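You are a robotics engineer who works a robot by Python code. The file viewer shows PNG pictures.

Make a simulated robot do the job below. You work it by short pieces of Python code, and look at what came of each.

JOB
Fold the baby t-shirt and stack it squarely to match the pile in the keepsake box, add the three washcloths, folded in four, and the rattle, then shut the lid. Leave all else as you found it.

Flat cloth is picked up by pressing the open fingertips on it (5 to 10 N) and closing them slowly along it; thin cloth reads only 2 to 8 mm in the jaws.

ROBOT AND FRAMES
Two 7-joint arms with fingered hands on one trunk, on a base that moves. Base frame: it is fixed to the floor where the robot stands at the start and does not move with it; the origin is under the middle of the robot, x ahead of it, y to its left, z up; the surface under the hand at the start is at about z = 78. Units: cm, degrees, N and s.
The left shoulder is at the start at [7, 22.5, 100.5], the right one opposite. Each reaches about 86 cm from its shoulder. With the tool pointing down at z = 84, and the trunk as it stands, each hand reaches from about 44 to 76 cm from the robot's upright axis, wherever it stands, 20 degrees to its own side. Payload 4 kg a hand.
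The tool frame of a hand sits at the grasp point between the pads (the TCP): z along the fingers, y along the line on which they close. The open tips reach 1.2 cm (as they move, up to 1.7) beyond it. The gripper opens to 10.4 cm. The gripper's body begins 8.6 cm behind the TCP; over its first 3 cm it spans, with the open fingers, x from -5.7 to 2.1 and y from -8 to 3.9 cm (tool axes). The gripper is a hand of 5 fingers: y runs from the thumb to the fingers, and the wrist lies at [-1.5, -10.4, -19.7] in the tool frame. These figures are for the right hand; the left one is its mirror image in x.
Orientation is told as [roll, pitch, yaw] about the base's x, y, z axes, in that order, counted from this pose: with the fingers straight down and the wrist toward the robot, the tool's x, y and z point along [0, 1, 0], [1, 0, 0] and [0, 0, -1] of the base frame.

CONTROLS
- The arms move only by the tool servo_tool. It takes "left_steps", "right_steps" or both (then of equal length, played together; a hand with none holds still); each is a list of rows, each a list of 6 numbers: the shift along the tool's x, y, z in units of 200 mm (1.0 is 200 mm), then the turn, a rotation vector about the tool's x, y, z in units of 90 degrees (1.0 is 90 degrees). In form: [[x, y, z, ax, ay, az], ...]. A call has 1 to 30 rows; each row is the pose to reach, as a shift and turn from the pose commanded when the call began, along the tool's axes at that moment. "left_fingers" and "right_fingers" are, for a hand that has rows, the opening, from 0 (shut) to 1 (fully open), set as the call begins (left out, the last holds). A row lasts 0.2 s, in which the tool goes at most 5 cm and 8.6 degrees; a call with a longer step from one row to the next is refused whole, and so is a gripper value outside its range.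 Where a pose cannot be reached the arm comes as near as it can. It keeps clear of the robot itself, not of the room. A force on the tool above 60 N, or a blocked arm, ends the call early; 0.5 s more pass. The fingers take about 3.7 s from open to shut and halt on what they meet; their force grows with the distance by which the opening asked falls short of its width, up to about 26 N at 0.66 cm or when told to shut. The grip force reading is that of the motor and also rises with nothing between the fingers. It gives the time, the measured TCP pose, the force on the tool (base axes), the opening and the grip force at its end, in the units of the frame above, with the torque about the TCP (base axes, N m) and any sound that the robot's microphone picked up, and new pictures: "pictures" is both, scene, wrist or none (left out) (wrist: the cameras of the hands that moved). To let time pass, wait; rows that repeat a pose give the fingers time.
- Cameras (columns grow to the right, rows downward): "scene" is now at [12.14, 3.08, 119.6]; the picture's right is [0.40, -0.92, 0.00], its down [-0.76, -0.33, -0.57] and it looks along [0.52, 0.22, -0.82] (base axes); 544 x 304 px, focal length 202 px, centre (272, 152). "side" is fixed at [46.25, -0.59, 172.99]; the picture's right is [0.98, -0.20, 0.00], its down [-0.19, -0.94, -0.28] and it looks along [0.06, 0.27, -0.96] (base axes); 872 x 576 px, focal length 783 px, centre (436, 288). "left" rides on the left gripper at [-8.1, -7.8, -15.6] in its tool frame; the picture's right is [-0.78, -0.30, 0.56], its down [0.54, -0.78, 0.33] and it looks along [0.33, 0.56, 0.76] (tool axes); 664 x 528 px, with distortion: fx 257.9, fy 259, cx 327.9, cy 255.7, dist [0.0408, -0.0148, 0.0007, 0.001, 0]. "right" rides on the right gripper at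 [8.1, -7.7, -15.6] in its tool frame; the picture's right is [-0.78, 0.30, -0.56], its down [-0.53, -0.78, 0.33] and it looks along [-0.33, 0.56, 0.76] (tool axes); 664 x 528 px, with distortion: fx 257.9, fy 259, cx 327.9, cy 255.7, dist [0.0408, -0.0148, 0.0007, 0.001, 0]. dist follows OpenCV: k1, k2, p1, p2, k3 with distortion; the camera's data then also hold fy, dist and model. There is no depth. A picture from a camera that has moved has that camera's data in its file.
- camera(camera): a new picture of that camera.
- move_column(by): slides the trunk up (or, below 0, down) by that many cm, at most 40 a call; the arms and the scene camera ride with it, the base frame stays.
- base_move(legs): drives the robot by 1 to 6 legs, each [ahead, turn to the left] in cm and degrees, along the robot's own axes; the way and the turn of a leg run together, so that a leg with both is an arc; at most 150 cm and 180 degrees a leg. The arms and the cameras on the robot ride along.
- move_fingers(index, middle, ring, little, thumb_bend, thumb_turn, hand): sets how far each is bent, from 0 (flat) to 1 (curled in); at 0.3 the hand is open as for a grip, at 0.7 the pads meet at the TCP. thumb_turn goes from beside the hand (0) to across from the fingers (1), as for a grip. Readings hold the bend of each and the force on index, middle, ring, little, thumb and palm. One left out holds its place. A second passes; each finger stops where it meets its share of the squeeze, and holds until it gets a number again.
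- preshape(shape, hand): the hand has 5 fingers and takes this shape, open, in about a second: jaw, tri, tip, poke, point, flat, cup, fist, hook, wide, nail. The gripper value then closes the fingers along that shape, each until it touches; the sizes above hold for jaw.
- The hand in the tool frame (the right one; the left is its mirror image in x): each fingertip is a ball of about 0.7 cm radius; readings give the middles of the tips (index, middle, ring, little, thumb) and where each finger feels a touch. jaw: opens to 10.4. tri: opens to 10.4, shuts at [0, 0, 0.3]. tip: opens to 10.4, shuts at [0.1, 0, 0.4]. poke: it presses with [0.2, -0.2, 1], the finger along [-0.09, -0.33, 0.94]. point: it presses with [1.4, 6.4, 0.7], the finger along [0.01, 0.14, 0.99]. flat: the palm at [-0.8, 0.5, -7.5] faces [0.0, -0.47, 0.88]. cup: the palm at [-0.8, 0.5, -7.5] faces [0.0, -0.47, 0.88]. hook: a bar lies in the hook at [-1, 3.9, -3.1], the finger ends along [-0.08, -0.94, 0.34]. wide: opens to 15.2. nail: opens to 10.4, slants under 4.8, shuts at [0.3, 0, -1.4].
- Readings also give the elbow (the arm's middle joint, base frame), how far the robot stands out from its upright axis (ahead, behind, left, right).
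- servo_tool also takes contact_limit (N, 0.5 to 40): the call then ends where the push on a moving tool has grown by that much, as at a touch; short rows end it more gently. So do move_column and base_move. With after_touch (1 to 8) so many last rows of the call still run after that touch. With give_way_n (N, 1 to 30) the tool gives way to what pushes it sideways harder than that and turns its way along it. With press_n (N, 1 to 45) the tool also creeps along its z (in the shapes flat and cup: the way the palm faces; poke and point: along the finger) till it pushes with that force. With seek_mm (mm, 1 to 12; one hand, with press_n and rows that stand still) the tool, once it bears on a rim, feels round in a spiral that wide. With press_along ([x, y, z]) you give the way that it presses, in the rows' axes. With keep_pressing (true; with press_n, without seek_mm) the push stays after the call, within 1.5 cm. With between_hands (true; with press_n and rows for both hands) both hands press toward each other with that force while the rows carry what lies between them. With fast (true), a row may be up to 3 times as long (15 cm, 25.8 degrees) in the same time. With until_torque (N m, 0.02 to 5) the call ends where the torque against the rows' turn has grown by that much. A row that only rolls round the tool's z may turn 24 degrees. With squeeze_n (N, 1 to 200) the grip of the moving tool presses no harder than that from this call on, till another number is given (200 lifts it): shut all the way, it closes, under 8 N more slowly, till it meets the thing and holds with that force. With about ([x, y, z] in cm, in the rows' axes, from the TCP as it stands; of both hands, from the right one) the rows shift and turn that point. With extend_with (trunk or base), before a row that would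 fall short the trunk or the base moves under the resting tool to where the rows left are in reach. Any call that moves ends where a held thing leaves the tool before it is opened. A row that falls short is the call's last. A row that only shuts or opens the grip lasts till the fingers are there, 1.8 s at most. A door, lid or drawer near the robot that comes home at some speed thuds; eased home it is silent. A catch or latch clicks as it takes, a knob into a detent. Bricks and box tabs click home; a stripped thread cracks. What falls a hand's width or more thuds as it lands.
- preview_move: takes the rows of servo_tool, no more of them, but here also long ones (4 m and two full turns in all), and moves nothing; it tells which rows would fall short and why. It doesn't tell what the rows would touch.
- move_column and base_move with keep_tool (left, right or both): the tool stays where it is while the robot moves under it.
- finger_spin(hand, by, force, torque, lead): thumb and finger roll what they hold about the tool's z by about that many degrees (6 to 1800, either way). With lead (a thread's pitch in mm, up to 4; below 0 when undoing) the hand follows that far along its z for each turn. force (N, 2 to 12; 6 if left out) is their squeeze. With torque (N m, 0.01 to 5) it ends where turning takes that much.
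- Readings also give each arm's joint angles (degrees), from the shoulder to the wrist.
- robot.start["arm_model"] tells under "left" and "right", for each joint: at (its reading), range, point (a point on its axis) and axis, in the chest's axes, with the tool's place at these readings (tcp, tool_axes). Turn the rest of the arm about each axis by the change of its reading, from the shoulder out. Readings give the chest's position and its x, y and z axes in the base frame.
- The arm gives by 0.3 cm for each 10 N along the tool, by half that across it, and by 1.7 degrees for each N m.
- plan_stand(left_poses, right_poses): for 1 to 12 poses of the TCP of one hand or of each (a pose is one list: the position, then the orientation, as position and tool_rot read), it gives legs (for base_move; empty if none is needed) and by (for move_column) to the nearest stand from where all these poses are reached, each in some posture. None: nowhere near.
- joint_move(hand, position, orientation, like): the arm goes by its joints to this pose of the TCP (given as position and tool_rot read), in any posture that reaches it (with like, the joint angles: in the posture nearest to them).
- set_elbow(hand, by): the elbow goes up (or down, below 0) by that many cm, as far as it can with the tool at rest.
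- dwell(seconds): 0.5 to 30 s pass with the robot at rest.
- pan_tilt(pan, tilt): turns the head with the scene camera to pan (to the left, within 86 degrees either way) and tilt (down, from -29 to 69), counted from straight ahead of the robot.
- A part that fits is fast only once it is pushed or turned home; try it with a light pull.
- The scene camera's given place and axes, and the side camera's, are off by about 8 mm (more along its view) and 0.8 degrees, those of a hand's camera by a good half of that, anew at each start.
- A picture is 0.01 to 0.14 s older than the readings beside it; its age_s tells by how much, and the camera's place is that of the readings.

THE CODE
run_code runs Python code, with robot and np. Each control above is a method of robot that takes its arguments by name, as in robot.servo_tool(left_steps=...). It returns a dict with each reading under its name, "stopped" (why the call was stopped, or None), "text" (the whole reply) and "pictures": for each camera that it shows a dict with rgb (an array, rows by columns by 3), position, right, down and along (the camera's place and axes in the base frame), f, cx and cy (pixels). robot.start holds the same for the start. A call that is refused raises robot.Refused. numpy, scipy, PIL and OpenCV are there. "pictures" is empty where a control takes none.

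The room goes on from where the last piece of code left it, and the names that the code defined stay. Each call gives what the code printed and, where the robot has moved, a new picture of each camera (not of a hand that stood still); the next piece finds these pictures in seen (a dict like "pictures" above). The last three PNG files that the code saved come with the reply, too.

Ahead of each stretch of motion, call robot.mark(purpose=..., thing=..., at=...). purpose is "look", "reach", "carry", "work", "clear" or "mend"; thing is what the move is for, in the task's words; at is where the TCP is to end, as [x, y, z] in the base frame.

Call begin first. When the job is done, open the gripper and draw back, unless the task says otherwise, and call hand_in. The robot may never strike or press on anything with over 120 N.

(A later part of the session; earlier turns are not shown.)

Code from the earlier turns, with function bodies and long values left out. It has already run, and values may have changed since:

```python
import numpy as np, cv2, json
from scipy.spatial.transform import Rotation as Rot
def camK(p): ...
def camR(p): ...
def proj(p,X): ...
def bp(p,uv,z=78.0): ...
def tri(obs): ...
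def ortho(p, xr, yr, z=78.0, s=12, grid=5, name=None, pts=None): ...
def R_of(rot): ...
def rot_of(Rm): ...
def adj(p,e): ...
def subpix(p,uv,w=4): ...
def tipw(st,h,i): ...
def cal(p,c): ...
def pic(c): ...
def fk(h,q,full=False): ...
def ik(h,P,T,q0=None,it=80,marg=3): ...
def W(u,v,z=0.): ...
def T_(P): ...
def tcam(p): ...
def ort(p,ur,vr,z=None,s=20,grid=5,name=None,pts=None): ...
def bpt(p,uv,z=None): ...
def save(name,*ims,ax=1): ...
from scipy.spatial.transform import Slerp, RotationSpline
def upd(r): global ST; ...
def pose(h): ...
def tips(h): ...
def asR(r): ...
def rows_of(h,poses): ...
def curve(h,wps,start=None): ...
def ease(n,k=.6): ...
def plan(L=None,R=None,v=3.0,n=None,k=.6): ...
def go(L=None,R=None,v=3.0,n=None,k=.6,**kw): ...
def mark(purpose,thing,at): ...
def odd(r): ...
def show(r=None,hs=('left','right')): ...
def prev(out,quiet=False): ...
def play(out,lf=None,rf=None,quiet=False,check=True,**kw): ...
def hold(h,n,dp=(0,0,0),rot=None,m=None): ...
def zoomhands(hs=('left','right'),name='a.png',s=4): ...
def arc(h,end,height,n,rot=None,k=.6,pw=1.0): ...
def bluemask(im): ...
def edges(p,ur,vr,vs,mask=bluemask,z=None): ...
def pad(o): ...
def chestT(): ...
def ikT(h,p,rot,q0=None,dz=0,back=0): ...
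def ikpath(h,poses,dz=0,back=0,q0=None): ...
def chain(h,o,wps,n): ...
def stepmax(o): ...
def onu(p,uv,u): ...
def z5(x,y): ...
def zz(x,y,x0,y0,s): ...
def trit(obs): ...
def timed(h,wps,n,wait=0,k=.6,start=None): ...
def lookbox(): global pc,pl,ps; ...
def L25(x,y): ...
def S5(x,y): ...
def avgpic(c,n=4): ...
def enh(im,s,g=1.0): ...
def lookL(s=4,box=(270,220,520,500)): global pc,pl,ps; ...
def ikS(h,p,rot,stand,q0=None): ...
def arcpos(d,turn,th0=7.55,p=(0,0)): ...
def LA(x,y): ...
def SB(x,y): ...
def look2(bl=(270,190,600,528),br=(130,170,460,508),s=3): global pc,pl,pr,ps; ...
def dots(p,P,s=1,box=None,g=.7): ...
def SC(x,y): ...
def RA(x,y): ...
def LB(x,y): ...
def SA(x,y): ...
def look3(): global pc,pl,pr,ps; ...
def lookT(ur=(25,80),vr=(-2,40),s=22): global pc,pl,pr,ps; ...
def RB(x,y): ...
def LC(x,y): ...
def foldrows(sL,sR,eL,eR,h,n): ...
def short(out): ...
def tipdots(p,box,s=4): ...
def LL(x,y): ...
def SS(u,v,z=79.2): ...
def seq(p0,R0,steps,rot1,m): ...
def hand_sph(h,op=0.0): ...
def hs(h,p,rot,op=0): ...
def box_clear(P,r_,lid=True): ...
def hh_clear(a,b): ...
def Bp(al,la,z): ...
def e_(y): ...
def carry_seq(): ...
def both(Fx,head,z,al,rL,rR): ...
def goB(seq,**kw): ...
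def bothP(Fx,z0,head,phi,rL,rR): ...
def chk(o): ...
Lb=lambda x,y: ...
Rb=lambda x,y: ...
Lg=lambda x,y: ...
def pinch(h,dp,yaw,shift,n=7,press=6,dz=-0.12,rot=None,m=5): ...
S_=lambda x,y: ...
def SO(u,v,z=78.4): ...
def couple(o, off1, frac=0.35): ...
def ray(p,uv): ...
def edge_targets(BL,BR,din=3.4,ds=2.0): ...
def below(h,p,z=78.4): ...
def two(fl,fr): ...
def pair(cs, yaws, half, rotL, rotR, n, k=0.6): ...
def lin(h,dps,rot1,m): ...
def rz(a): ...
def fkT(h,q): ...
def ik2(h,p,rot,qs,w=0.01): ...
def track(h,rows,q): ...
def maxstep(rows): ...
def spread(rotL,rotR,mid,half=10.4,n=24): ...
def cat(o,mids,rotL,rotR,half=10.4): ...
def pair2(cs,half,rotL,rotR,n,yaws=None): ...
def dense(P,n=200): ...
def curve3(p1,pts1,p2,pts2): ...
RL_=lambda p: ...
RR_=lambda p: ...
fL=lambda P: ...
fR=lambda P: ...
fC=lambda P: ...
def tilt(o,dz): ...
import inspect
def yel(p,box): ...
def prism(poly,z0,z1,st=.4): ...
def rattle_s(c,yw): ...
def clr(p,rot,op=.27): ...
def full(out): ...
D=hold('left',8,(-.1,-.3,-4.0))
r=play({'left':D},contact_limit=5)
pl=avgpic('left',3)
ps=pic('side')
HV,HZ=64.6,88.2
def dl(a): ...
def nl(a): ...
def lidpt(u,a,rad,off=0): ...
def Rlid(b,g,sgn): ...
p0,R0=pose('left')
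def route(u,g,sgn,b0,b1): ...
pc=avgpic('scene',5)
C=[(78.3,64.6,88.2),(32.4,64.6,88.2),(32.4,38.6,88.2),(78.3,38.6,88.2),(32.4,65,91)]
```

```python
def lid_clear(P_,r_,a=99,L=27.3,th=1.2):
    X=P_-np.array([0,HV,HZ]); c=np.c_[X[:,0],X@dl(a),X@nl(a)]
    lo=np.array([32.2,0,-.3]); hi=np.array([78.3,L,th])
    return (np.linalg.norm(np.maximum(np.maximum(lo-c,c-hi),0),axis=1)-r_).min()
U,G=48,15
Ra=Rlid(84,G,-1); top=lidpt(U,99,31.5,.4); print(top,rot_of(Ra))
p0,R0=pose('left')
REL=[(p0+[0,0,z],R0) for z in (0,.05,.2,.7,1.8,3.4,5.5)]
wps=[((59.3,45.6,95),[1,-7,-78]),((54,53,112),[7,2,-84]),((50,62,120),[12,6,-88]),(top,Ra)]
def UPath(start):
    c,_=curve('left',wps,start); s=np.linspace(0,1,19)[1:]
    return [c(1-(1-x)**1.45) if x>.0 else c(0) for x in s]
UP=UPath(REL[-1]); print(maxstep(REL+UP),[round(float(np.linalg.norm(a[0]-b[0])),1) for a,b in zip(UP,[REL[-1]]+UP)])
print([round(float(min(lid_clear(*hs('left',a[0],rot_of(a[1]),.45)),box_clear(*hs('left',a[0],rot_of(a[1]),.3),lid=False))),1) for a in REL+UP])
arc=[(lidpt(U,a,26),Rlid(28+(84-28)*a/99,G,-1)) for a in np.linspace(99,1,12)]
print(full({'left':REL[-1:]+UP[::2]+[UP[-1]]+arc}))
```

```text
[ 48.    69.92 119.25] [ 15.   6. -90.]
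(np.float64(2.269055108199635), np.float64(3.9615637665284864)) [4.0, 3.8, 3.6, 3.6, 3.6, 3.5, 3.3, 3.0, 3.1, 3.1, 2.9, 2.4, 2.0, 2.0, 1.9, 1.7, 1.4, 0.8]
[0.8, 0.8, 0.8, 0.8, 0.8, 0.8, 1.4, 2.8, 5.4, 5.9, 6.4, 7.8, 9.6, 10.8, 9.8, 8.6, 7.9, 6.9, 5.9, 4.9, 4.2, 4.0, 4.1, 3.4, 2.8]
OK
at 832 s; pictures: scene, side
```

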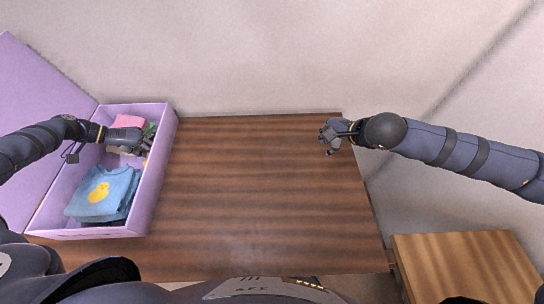

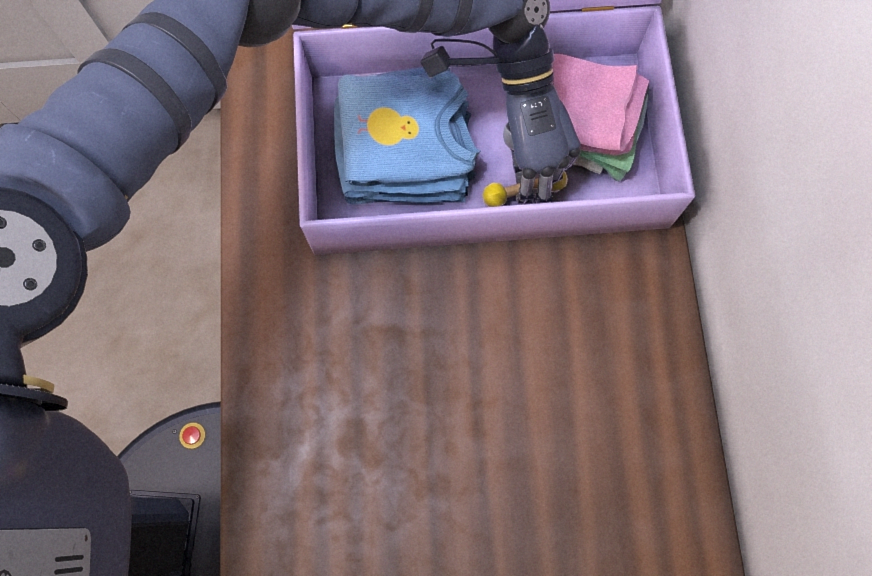

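```python
mark('clear','rattle',REL[-1][0])
r=play({'left':REL},lf=0.25,check=False)
if not r['stopped']:
    mark('reach','lid',top)
    r=play({'left':UPath(None)},lf=0.4)
print(r['left_joint angles'],T_(r['left_elbow']))
pl=avgpic('left',3); ps=avgpic('side',3); pc=avgpic('scene',4); save('b.png',enh(pl['rgb'],1.8,.8)); save('a.png',enh(ps['rgb'][0:270,280:710],3.2,.8))
```

```text
t 834.4 stopped: None {'stops so far': 1}
  left [59.97 44.56 86.3 ] [  0.   -10.2  -77.05] F [ 0.08  0.92 -1.  ] w 2.65 gf 0.1 [0.0, 0.0, 0.1, 0.0, 0.0, 0.0]
t 840.1 stopped: None {'stops so far': 1}
  left [ 47.93  69.92 119.31] [ 15.2    6.1  -89.95] F [ 2.28  1.82 -1.3 ] w 4.11 gf 0.0 [0.1, 0.1, 0.0, 0.1, 0.0, 0.0]
[-24.4, 113.8, -8.4, 20.4, 160.6, -115.5, -141.1] [ 28.05  52.44 133.6 ]
at 840 s; pictures: scene, left, side, b.png, a.png
```

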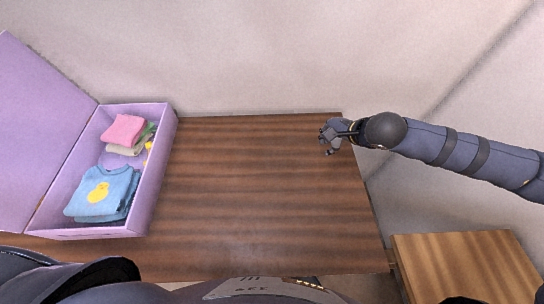

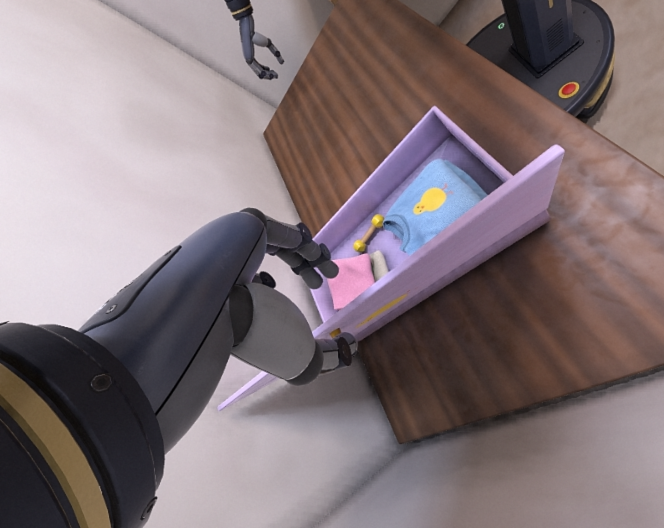

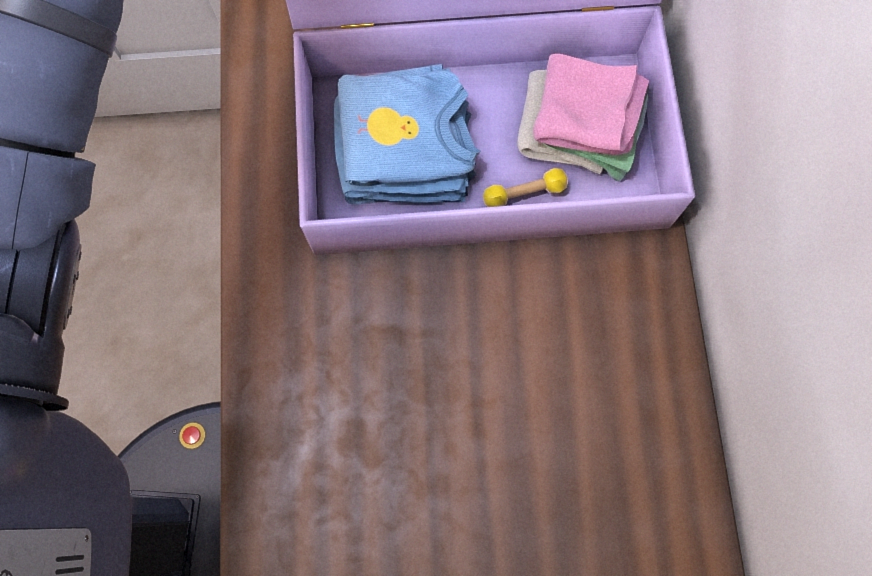

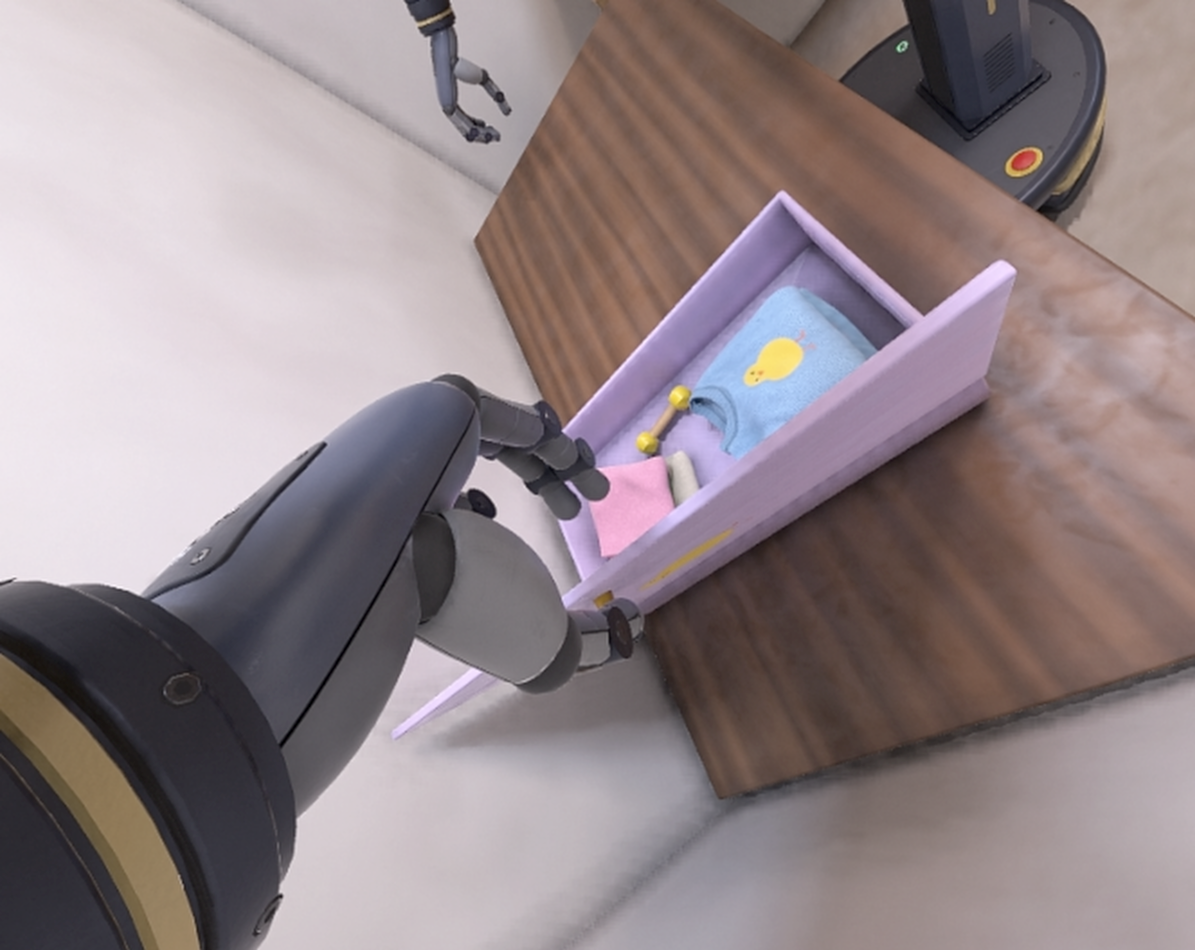

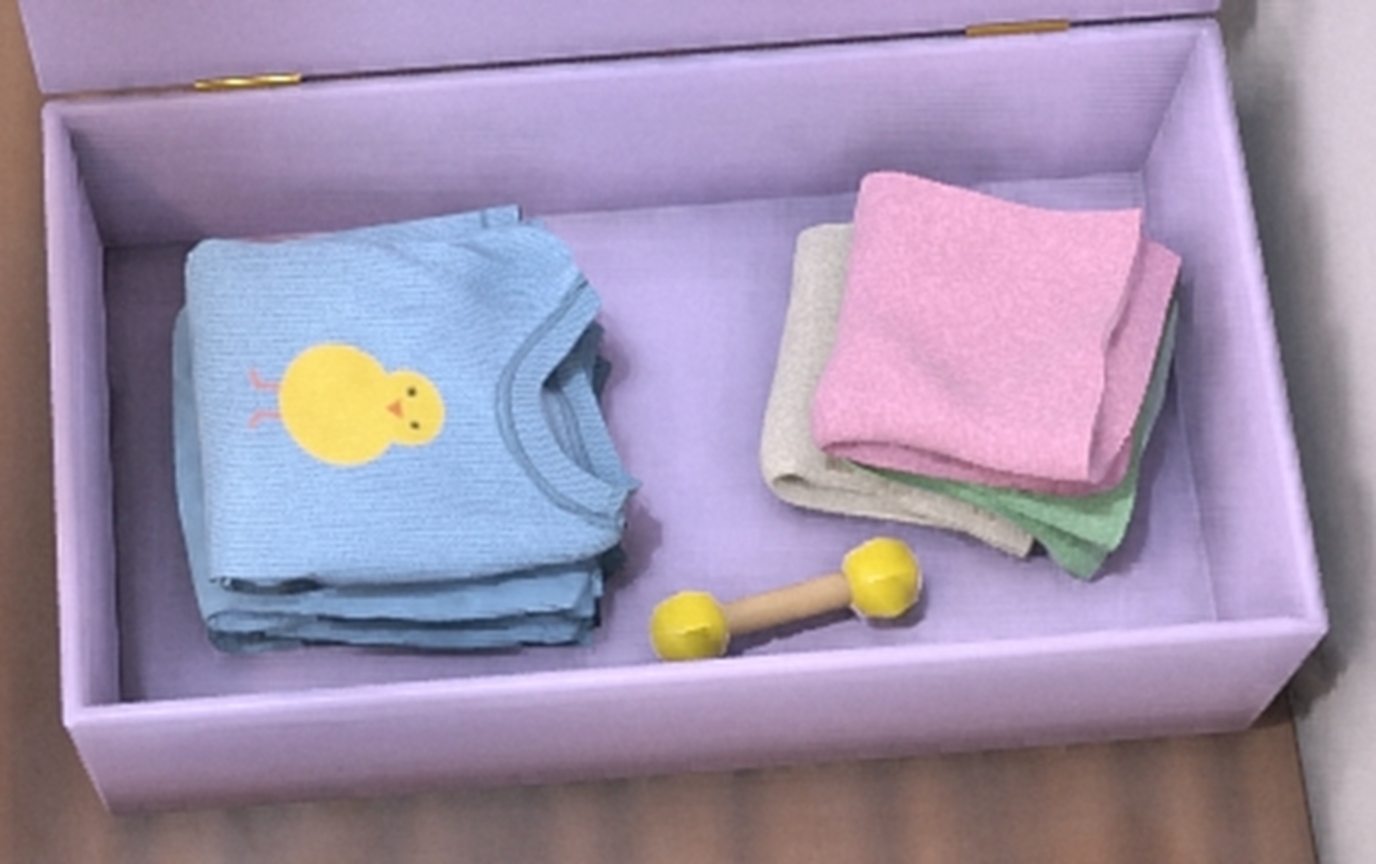

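```python
save('a.png',enh(pl['rgb'][270:380,290:430],6,.8),enh(pl['rgb'][125:235,480:590],6,.8))
def hit_u(p,uv,u):
    a=bpt(p,uv,100.);b=bpt(p,uv,110.); t=(u-a[0])/(b[0]-a[0]); return (a+t*(b-a)).round(2)
for uv in [(555.5,144.5),(564,150)]: print(hit_u(pl,uv,32.4))
print(hit_u(pl,(218.5,408),78.3),trit([(pl,(218,408)),(pc,(5.5,30.5))]))
for uv in [(555.5,144.5),(564,150),(400,262),(408,267),(330,318)]: print(uv,bpt(pl,uv,114.6),bpt(pl,uv,115.2))
save('b.png',dots(pl,[(32.4,68.5,115.2),(78.3,68.5,115.2),(48,68.5,115.2),(55.3,68.5,115.2),(32.4,38.6,88.2),(32.4,64.6,88.2),(32.4,64.6,78.1)],2,(200,80,600,440)))
```

```text
[ 32.4   68.71 113.47]
[ 32.4   69.32 113.6 ]
[ 78.3   69.58 115.55] (array([ 78.38,  69.51, 115.15]), [[3.0, -1.3], [-1.2, -1.8]])
(555.5, 144.5) [ 32.62  69.15 114.6 ] [ 32.74  69.38 115.2 ]
(564, 150) [ 32.59  69.68 114.6 ] [ 32.71  69.9  115.2 ]
(400, 262) [ 43.7   68.99 114.6 ] [ 43.45  69.23 115.2 ]
(408, 267) [ 43.37  69.7  114.6 ] [ 43.13  69.92 115.2 ]
(330, 318) [ 52.78  69.06 114.6 ] [ 52.24  69.3  115.2 ]
at 840 s; pictures: a.png, b.png
```

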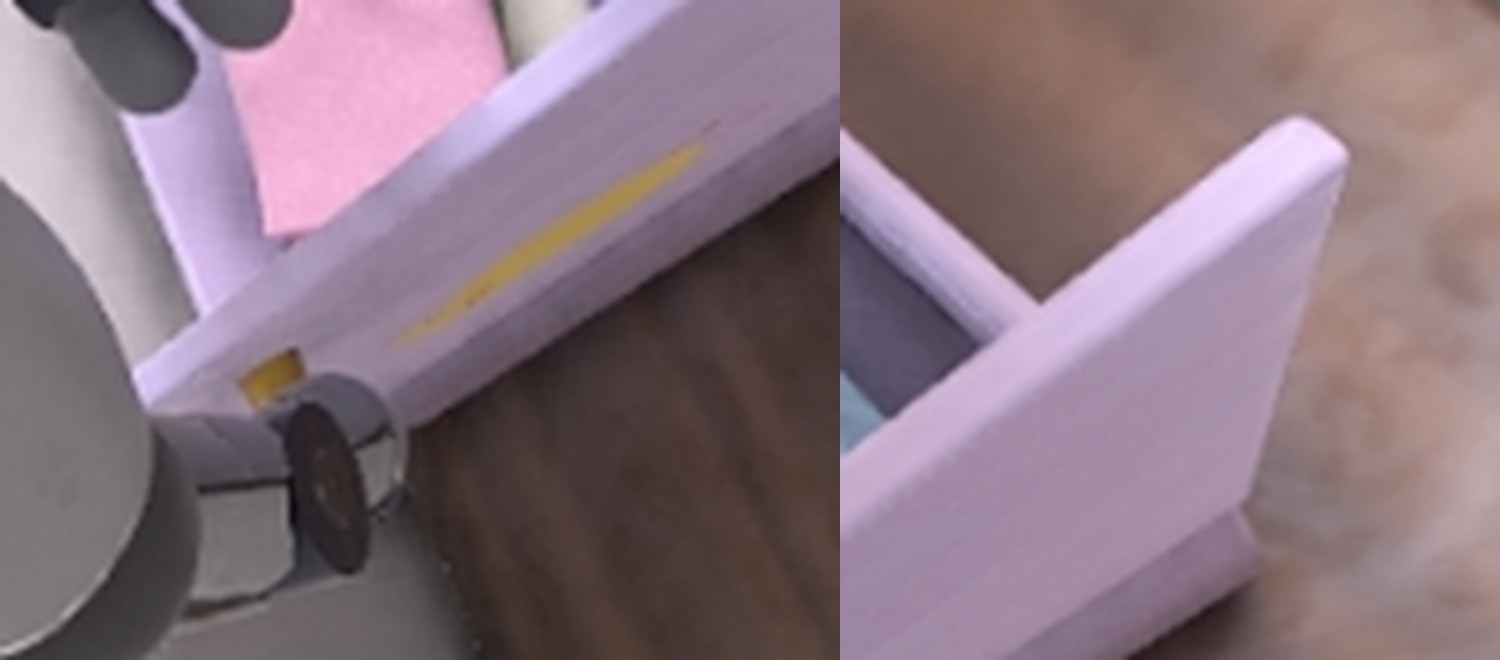

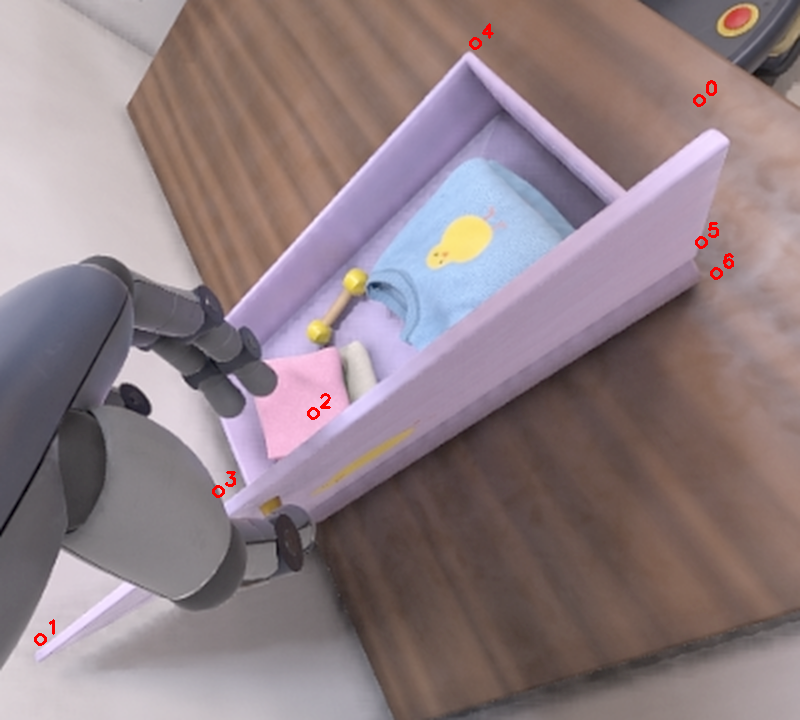

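```python
HV,HZ=64.7,88.3
def lpose(a,rad=24,off=.4): return (lidpt(U,a,rad,off),Rlid(28+(84-28)*min(a,99.5)/99.5,G,-1))
D=timed('left',[lpose(99.5,27),lpose(99.5,24)],7)
arc1=[lpose(a) for a in (99,97.5,95,92,88.5,85,82,80)]
arc2=[lpose(80-(80-9)*x) for x in ease(20,.6)]
print(D[-1][0],full({'left':D+arc1+arc2}),maxstep(D+arc1+arc2))
print([round(float(box_clear(*hs('left',a[0],rot_of(a[1]),.22),lid=False)),1) for a in arc2[-6:]])
mark('reach','lid',D[-1][0])
r=play({'left':D},lf=0.24)
pl=pic('left'); p1=pl
if not r['stopped'] and abs(T_(r['left_wrist_force'])[2])<5:
    mark('work','lid',arc1[-1][0])
    r=play({'left':arc1})
print(r['left_touch'],r['left_joint angles'])
pl=pic('left'); save('b.png',enh(p1['rgb'][100:480,180:600],2.1,.8),enh(pl['rgb'][100:480,180:600],2.1,.8))
```

```text
[ 48.    69.06 111.9 ] OK (np.float64(2.5913929648241227), np.float64(1.9284144755594925))
[7.6, 6.1, 4.7, 3.5, 2.5, 1.8]
t 842.0 stopped: None {'stops so far': 1}
  left [ 48.05  69.02 111.82] [ 15.1    6.   -89.85] F [ 0.76  2.62 -0.6 ] w 2.55 gf 0.0 [0.0, 0.1, 0.0, 0.0, 0.0, 0.0]
t 844.0 stopped: None {'stops so far': 1}
  left [ 47.86  60.93 112.05] [ 14.8   16.9  -90.05] F [ 1.94  2.88 -1.9 ] w 2.36 gf 0.2 [0.0, 0.0, 0.0, 0.1, 0.2, 0.1]
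Traceback (most recent call last):
  File "code367", line 14, in <module>
    print(r['left_touch'],r['left_joint angles'])
          ~^^^^^^^^^^^^^^
KeyError: 'left_touch'
at 844 s; pictures: scene, left, side
```

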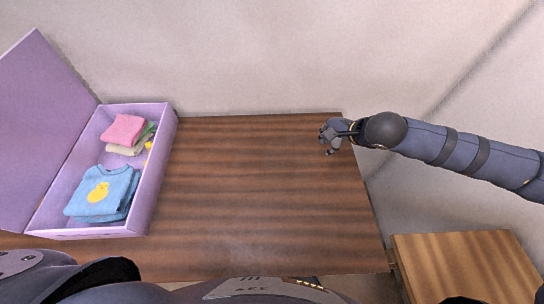

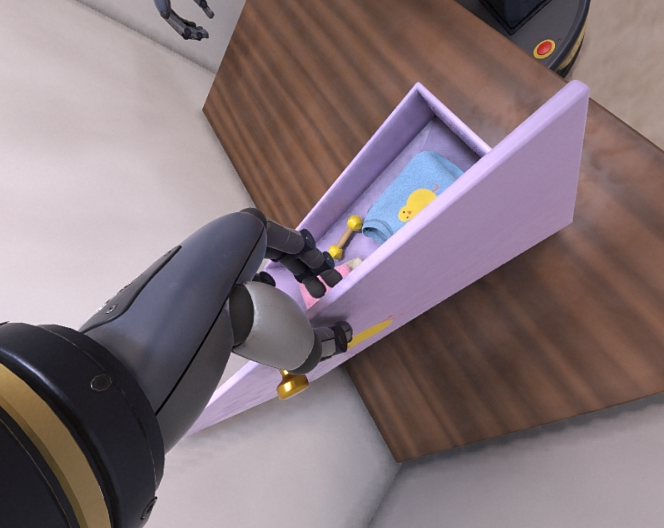

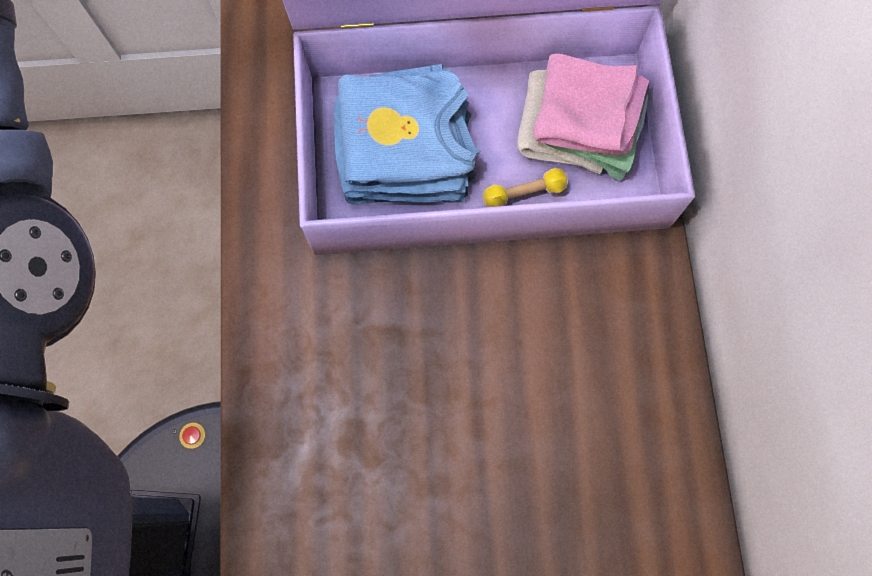

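```python
mark('work','lid',arc2[-1][0])
r=play({'left':arc2})
print(r.get('left_touch'),r['left_joint angles'],T_(r['left_elbow']),tips('left'))
pl=avgpic('left',3); ps=avgpic('side',3); pc=avgpic('scene',4); pr=avgpic('right',3)
save('b.png',enh(pl['rgb'][100:480,180:600],2.4,.8),enh(pc['rgb'][90:250,60:220],5.5,.8))
```

```text
t 848.6 stopped: None {'stops so far': 1}
  left [47.97 41.07 92.3 ] [ 14.9   56.9  -90.35] F [ 3.69  5.63 -0.9 ] w 2.4 gf 0.1 [0.4, 1.1, 0.0, 0.0, 0.0, 0.1]
[[-0.94, 2.71, -3.16], [1.0, 1.39, 0.07], None, None, None] [-41.8, 128.9, 1.4, 130.6, 60.0, -52.3, -17.0] [ 35.46  46.76 136.6 ] [[47.3  40.48 90.27]
 [48.9  40.21 90.58]
 [48.92 36.44 96.15]
 [49.99 35.77 96.75]
 [48.03 42.41 93.81]]
at 849 s; pictures: scene, left, side, b.png
```

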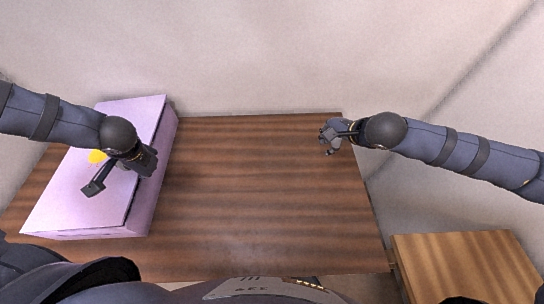

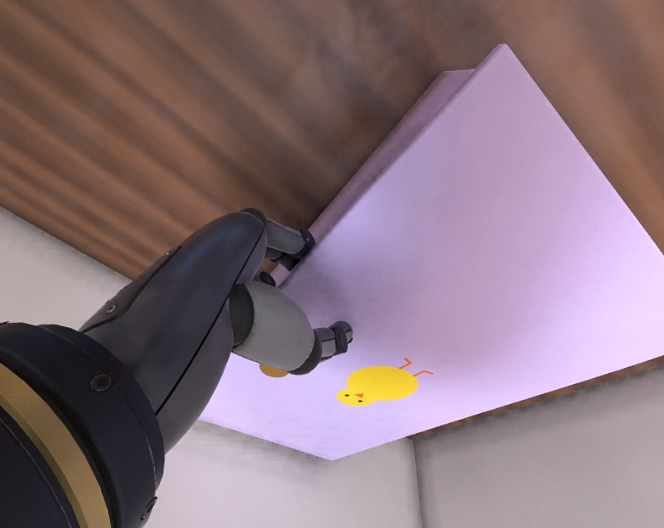

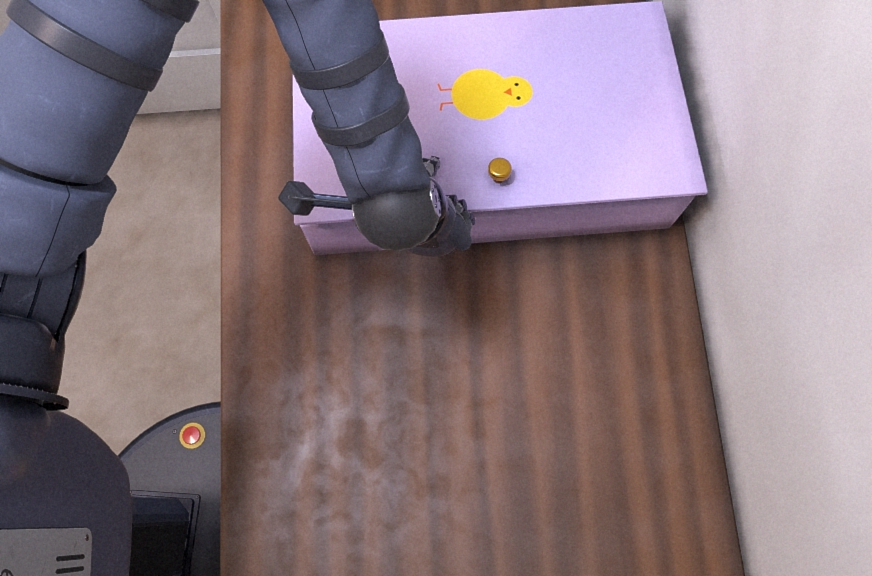

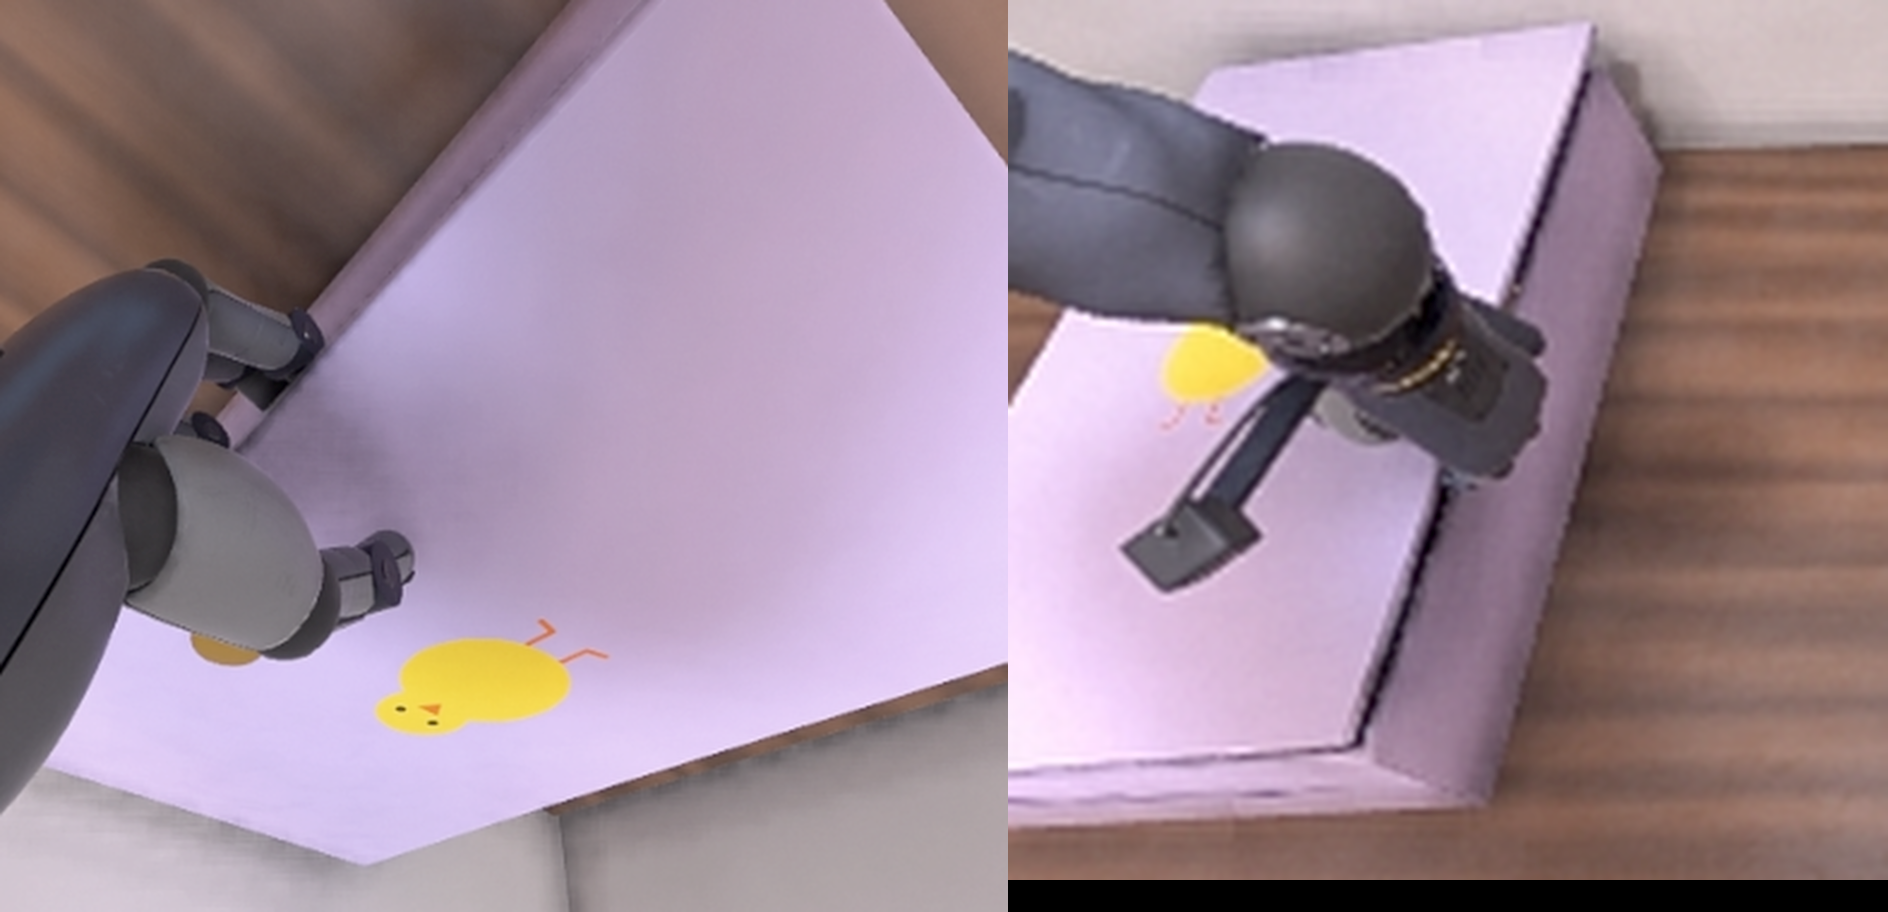

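```python
p0,R0=pose('left')
for t in r['left_touch'][:2]: print(p0+R0@np.array(t))
print('far corner',trit([(ps,(707,192)),(pc,(166,94))]))
print('near corner',trit([(ps,(294,221)),(pc,(123.5,225.5)),(pl,(503,44))]))
save('a.png',enh(ps['rgb'][170:260,270:350],8,.8),enh(ps['rgb'][160:250,650:730],8,.8))
save('b.png',enh(pr['rgb'],1.8,.8))
for z in (91,91.5,92,92.5): print(z,bpt(pl,(400,155),z),bpt(pl,(300,266),z),bpt(ps,(550,205),z))
```

```text
[46.23 37.24 91.57]
[48.95 40.15 91.24]
far corner (array([78.27, 37.64, 91.98]), [[0.1, 0.1], [-0.0, 0.0]])
near corner (array([32.38, 37.84, 90.99]), [[2.1, 2.2], [-2.0, 0.9], [-2.3, -0.3]])
91 [37.91 37.9  91.  ] [47.85 38.02 91.  ] [60.85 37.83 91.  ]
91.5 [37.85 37.79 91.5 ] [47.46 37.91 91.5 ] [60.75 37.64 91.5 ]
92 [37.8  37.68 92.  ] [47.07 37.79 92.  ] [60.66 37.44 92.  ]
92.5 [37.74 37.57 92.5 ] [46.68 37.68 92.5 ] [60.57 37.24 92.5 ]
at 849 s; pictures: a.png, b.png
```

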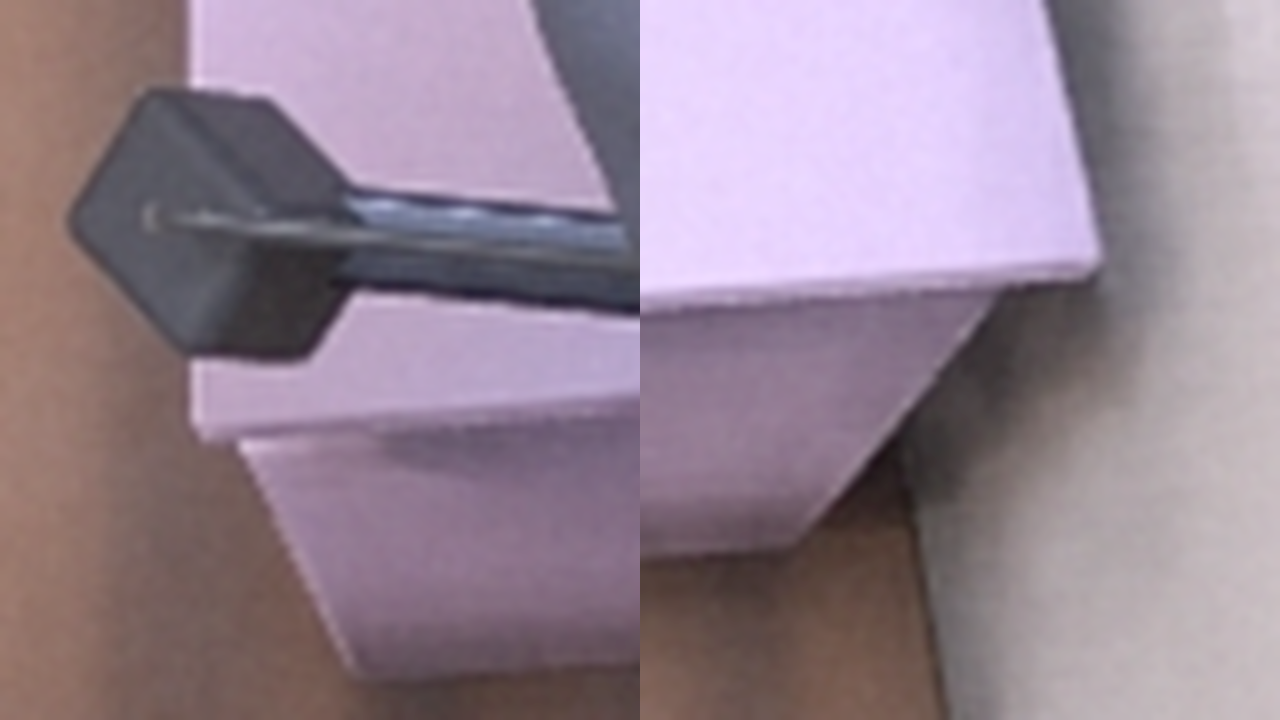

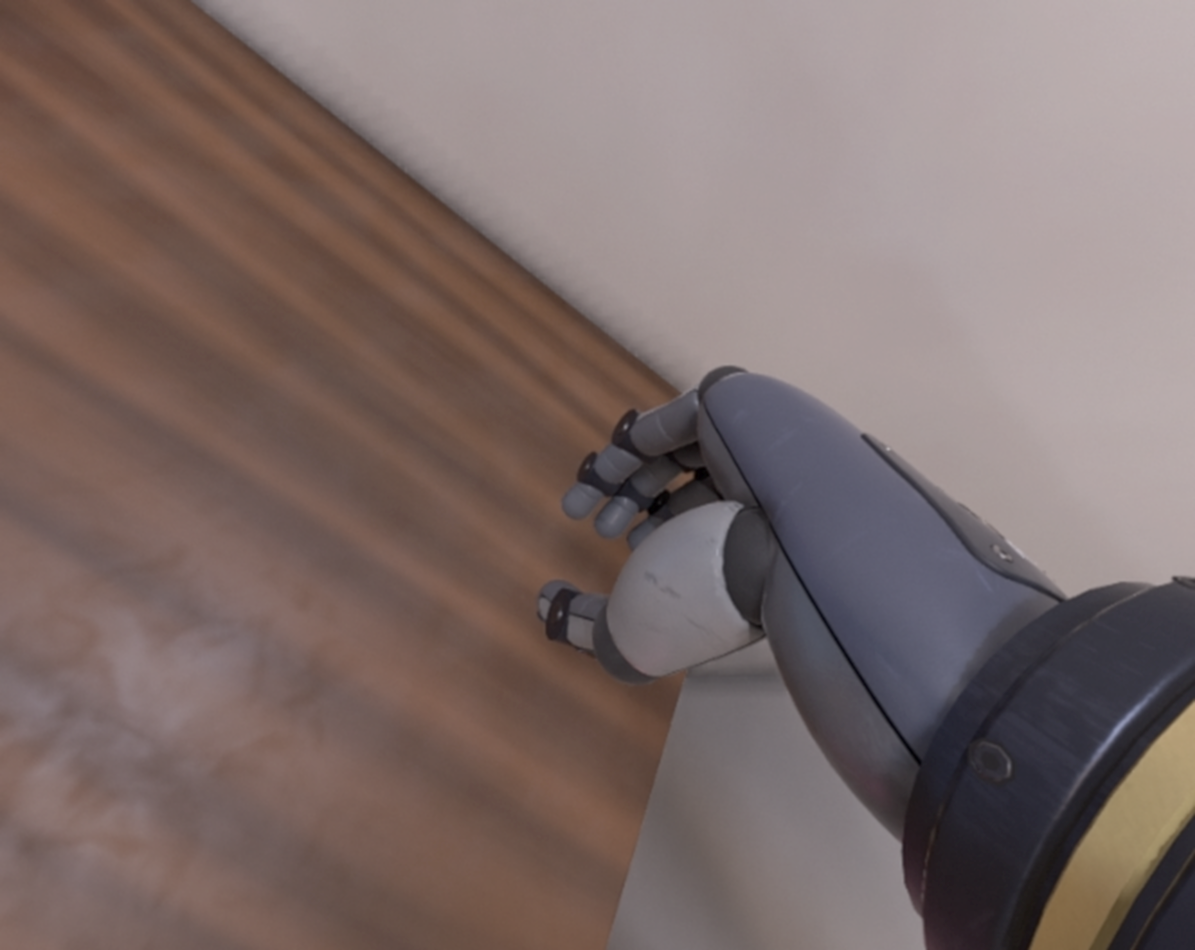

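```python
dd=[(-.4,-.1),(-1.1,-.35),(-1.8,-.6),(-2.4,-.9),(-2.75,-1.25),(-2.87,-1.6),(-2.87,-1.95),(-2.87,-2.3),(-2.87,-2.6),(-2.87,-2.85),(-2.87,-3.1),(-2.87,-3.35),(-2.9,-3.55)]
E=[(p0+[0,a,b],R0) for a,b in dd]
mark('work','lid',E[-1][0])
r=play({'left':E})
print(r.get('left_touch'),tips('left'),[ (k,r[k]) for k in r if 'sound' in k or 'hear' in k or 'micro' in k])
pl=avgpic('left',3); ps=avgpic('side',3); pc=avgpic('scene',4)
save('b.png',enh(pl['rgb'][100:480,180:600],2.4,.8),enh(pc['rgb'][90:250,60:220],5.5,.8))
```

```text
t 851.7 stopped: None {'stops so far': 1}
  left [48.   37.74 89.47] [ 15.1   57.2  -90.45] F [ 4.01  2.45 21.2 ] w 2.23 gf 0.0 [21.9, 0.0, 0.0, 0.1, 0.0, 0.0]
[[-1.07, 0.64, 0.69], None, None, None, None] [[47.27 37.47 88.73]
 [48.93 36.89 87.74]
 [48.92 33.09 93.3 ]
 [49.99 32.41 93.9 ]
 [48.06 39.08 90.99]] []
at 852 s; pictures: scene, left, side, b.png
```

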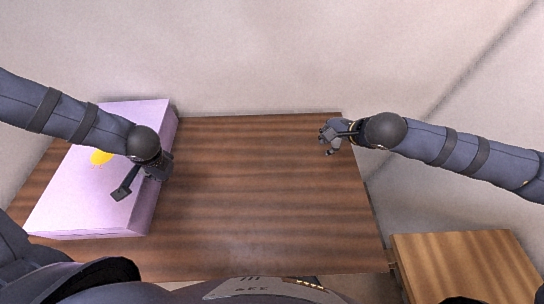

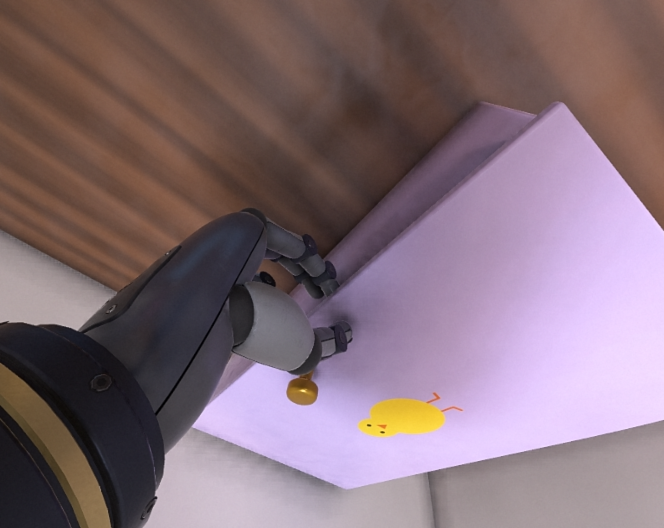

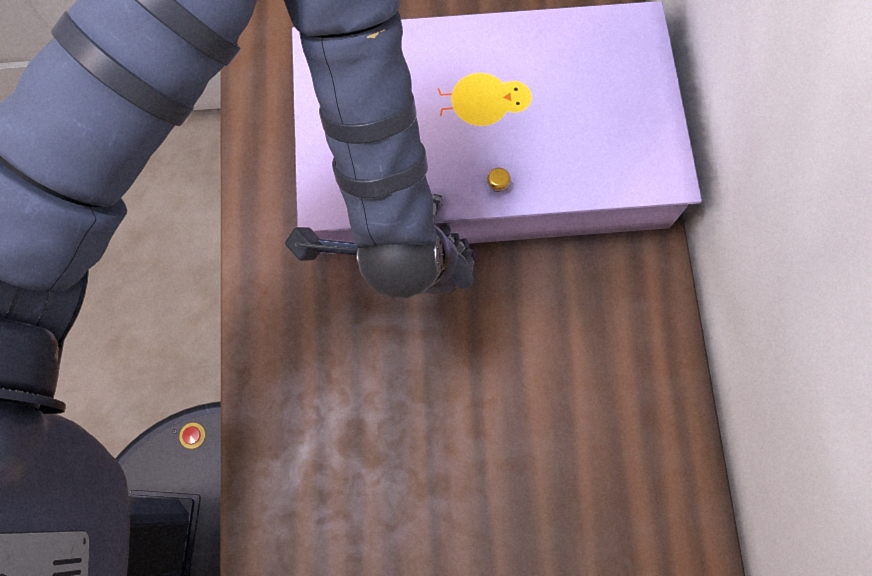

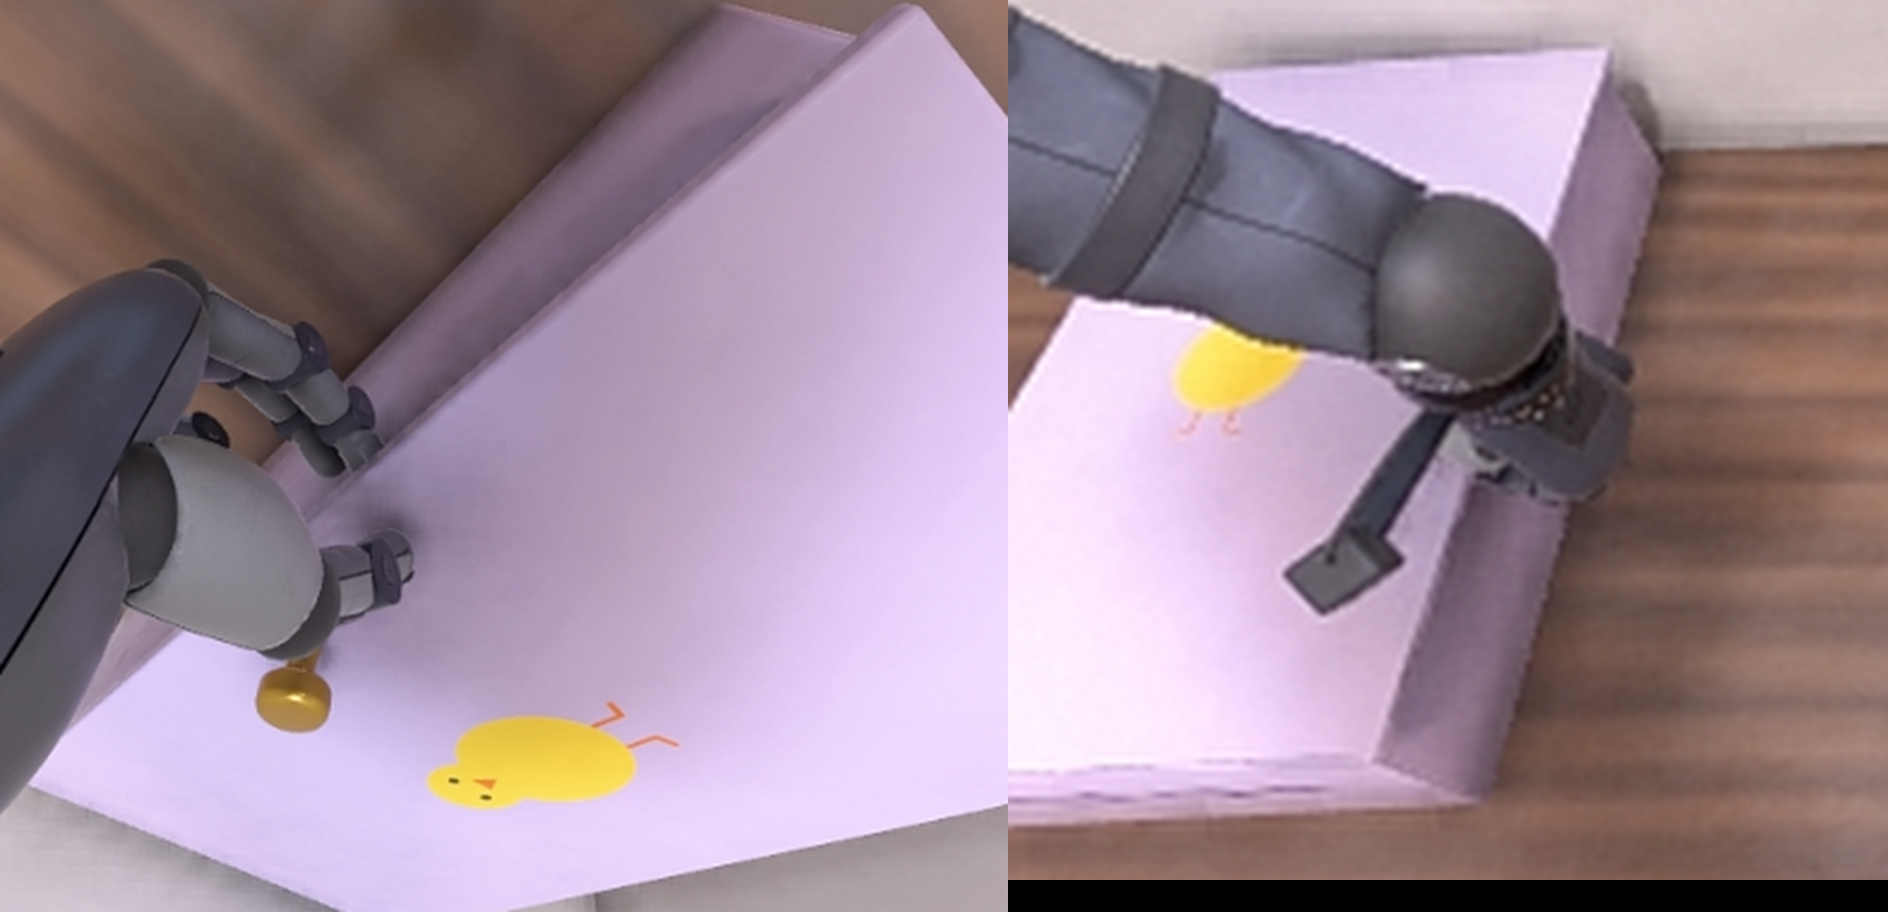

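```python
save('a.png',enh(ps['rgb'][160:250,650:730],8,.8),enh(pc['rgb'][85:130,145:190],16,.8))
save('b.png',enh(pl['rgb'][240:330,280:380],8,.8),enh(pl['rgb'][85:175,470:590],8,.8))
print('far corner',trit([(ps,(701,202.5)),(pc,(169.2,98.6))]))
print('near corner',trit([(pc,(127.3,228)),(pl,(558,102))]))
for z in (89,89.5,90,90.5): print(z,bpt(pl,(450,192),z),bpt(pl,(345,291),z),bpt(ps,(550,214),z))
```

```text
far corner (array([78.16, 37.23, 89.99]), [[-0.0, -0.1], [0.0, 0.0]])
near corner (array([32.37, 37.87, 88.71]), [[-0.5, 0.1], [-2.6, -0.7]])
89 [37.52 37.73 89.  ] [46.75 38.21 89.  ] [61.09 37.52 89.  ]
89.5 [37.47 37.5  89.5 ] [46.37 37.96 89.5 ] [60.99 37.33 89.5 ]
90 [37.43 37.27 90.  ] [46.   37.71 90.  ] [60.9  37.14 90.  ]
90.5 [37.38 37.04 90.5 ] [45.62 37.47 90.5 ] [60.81 36.95 90.5 ]
at 852 s; pictures: a.png, b.png
```

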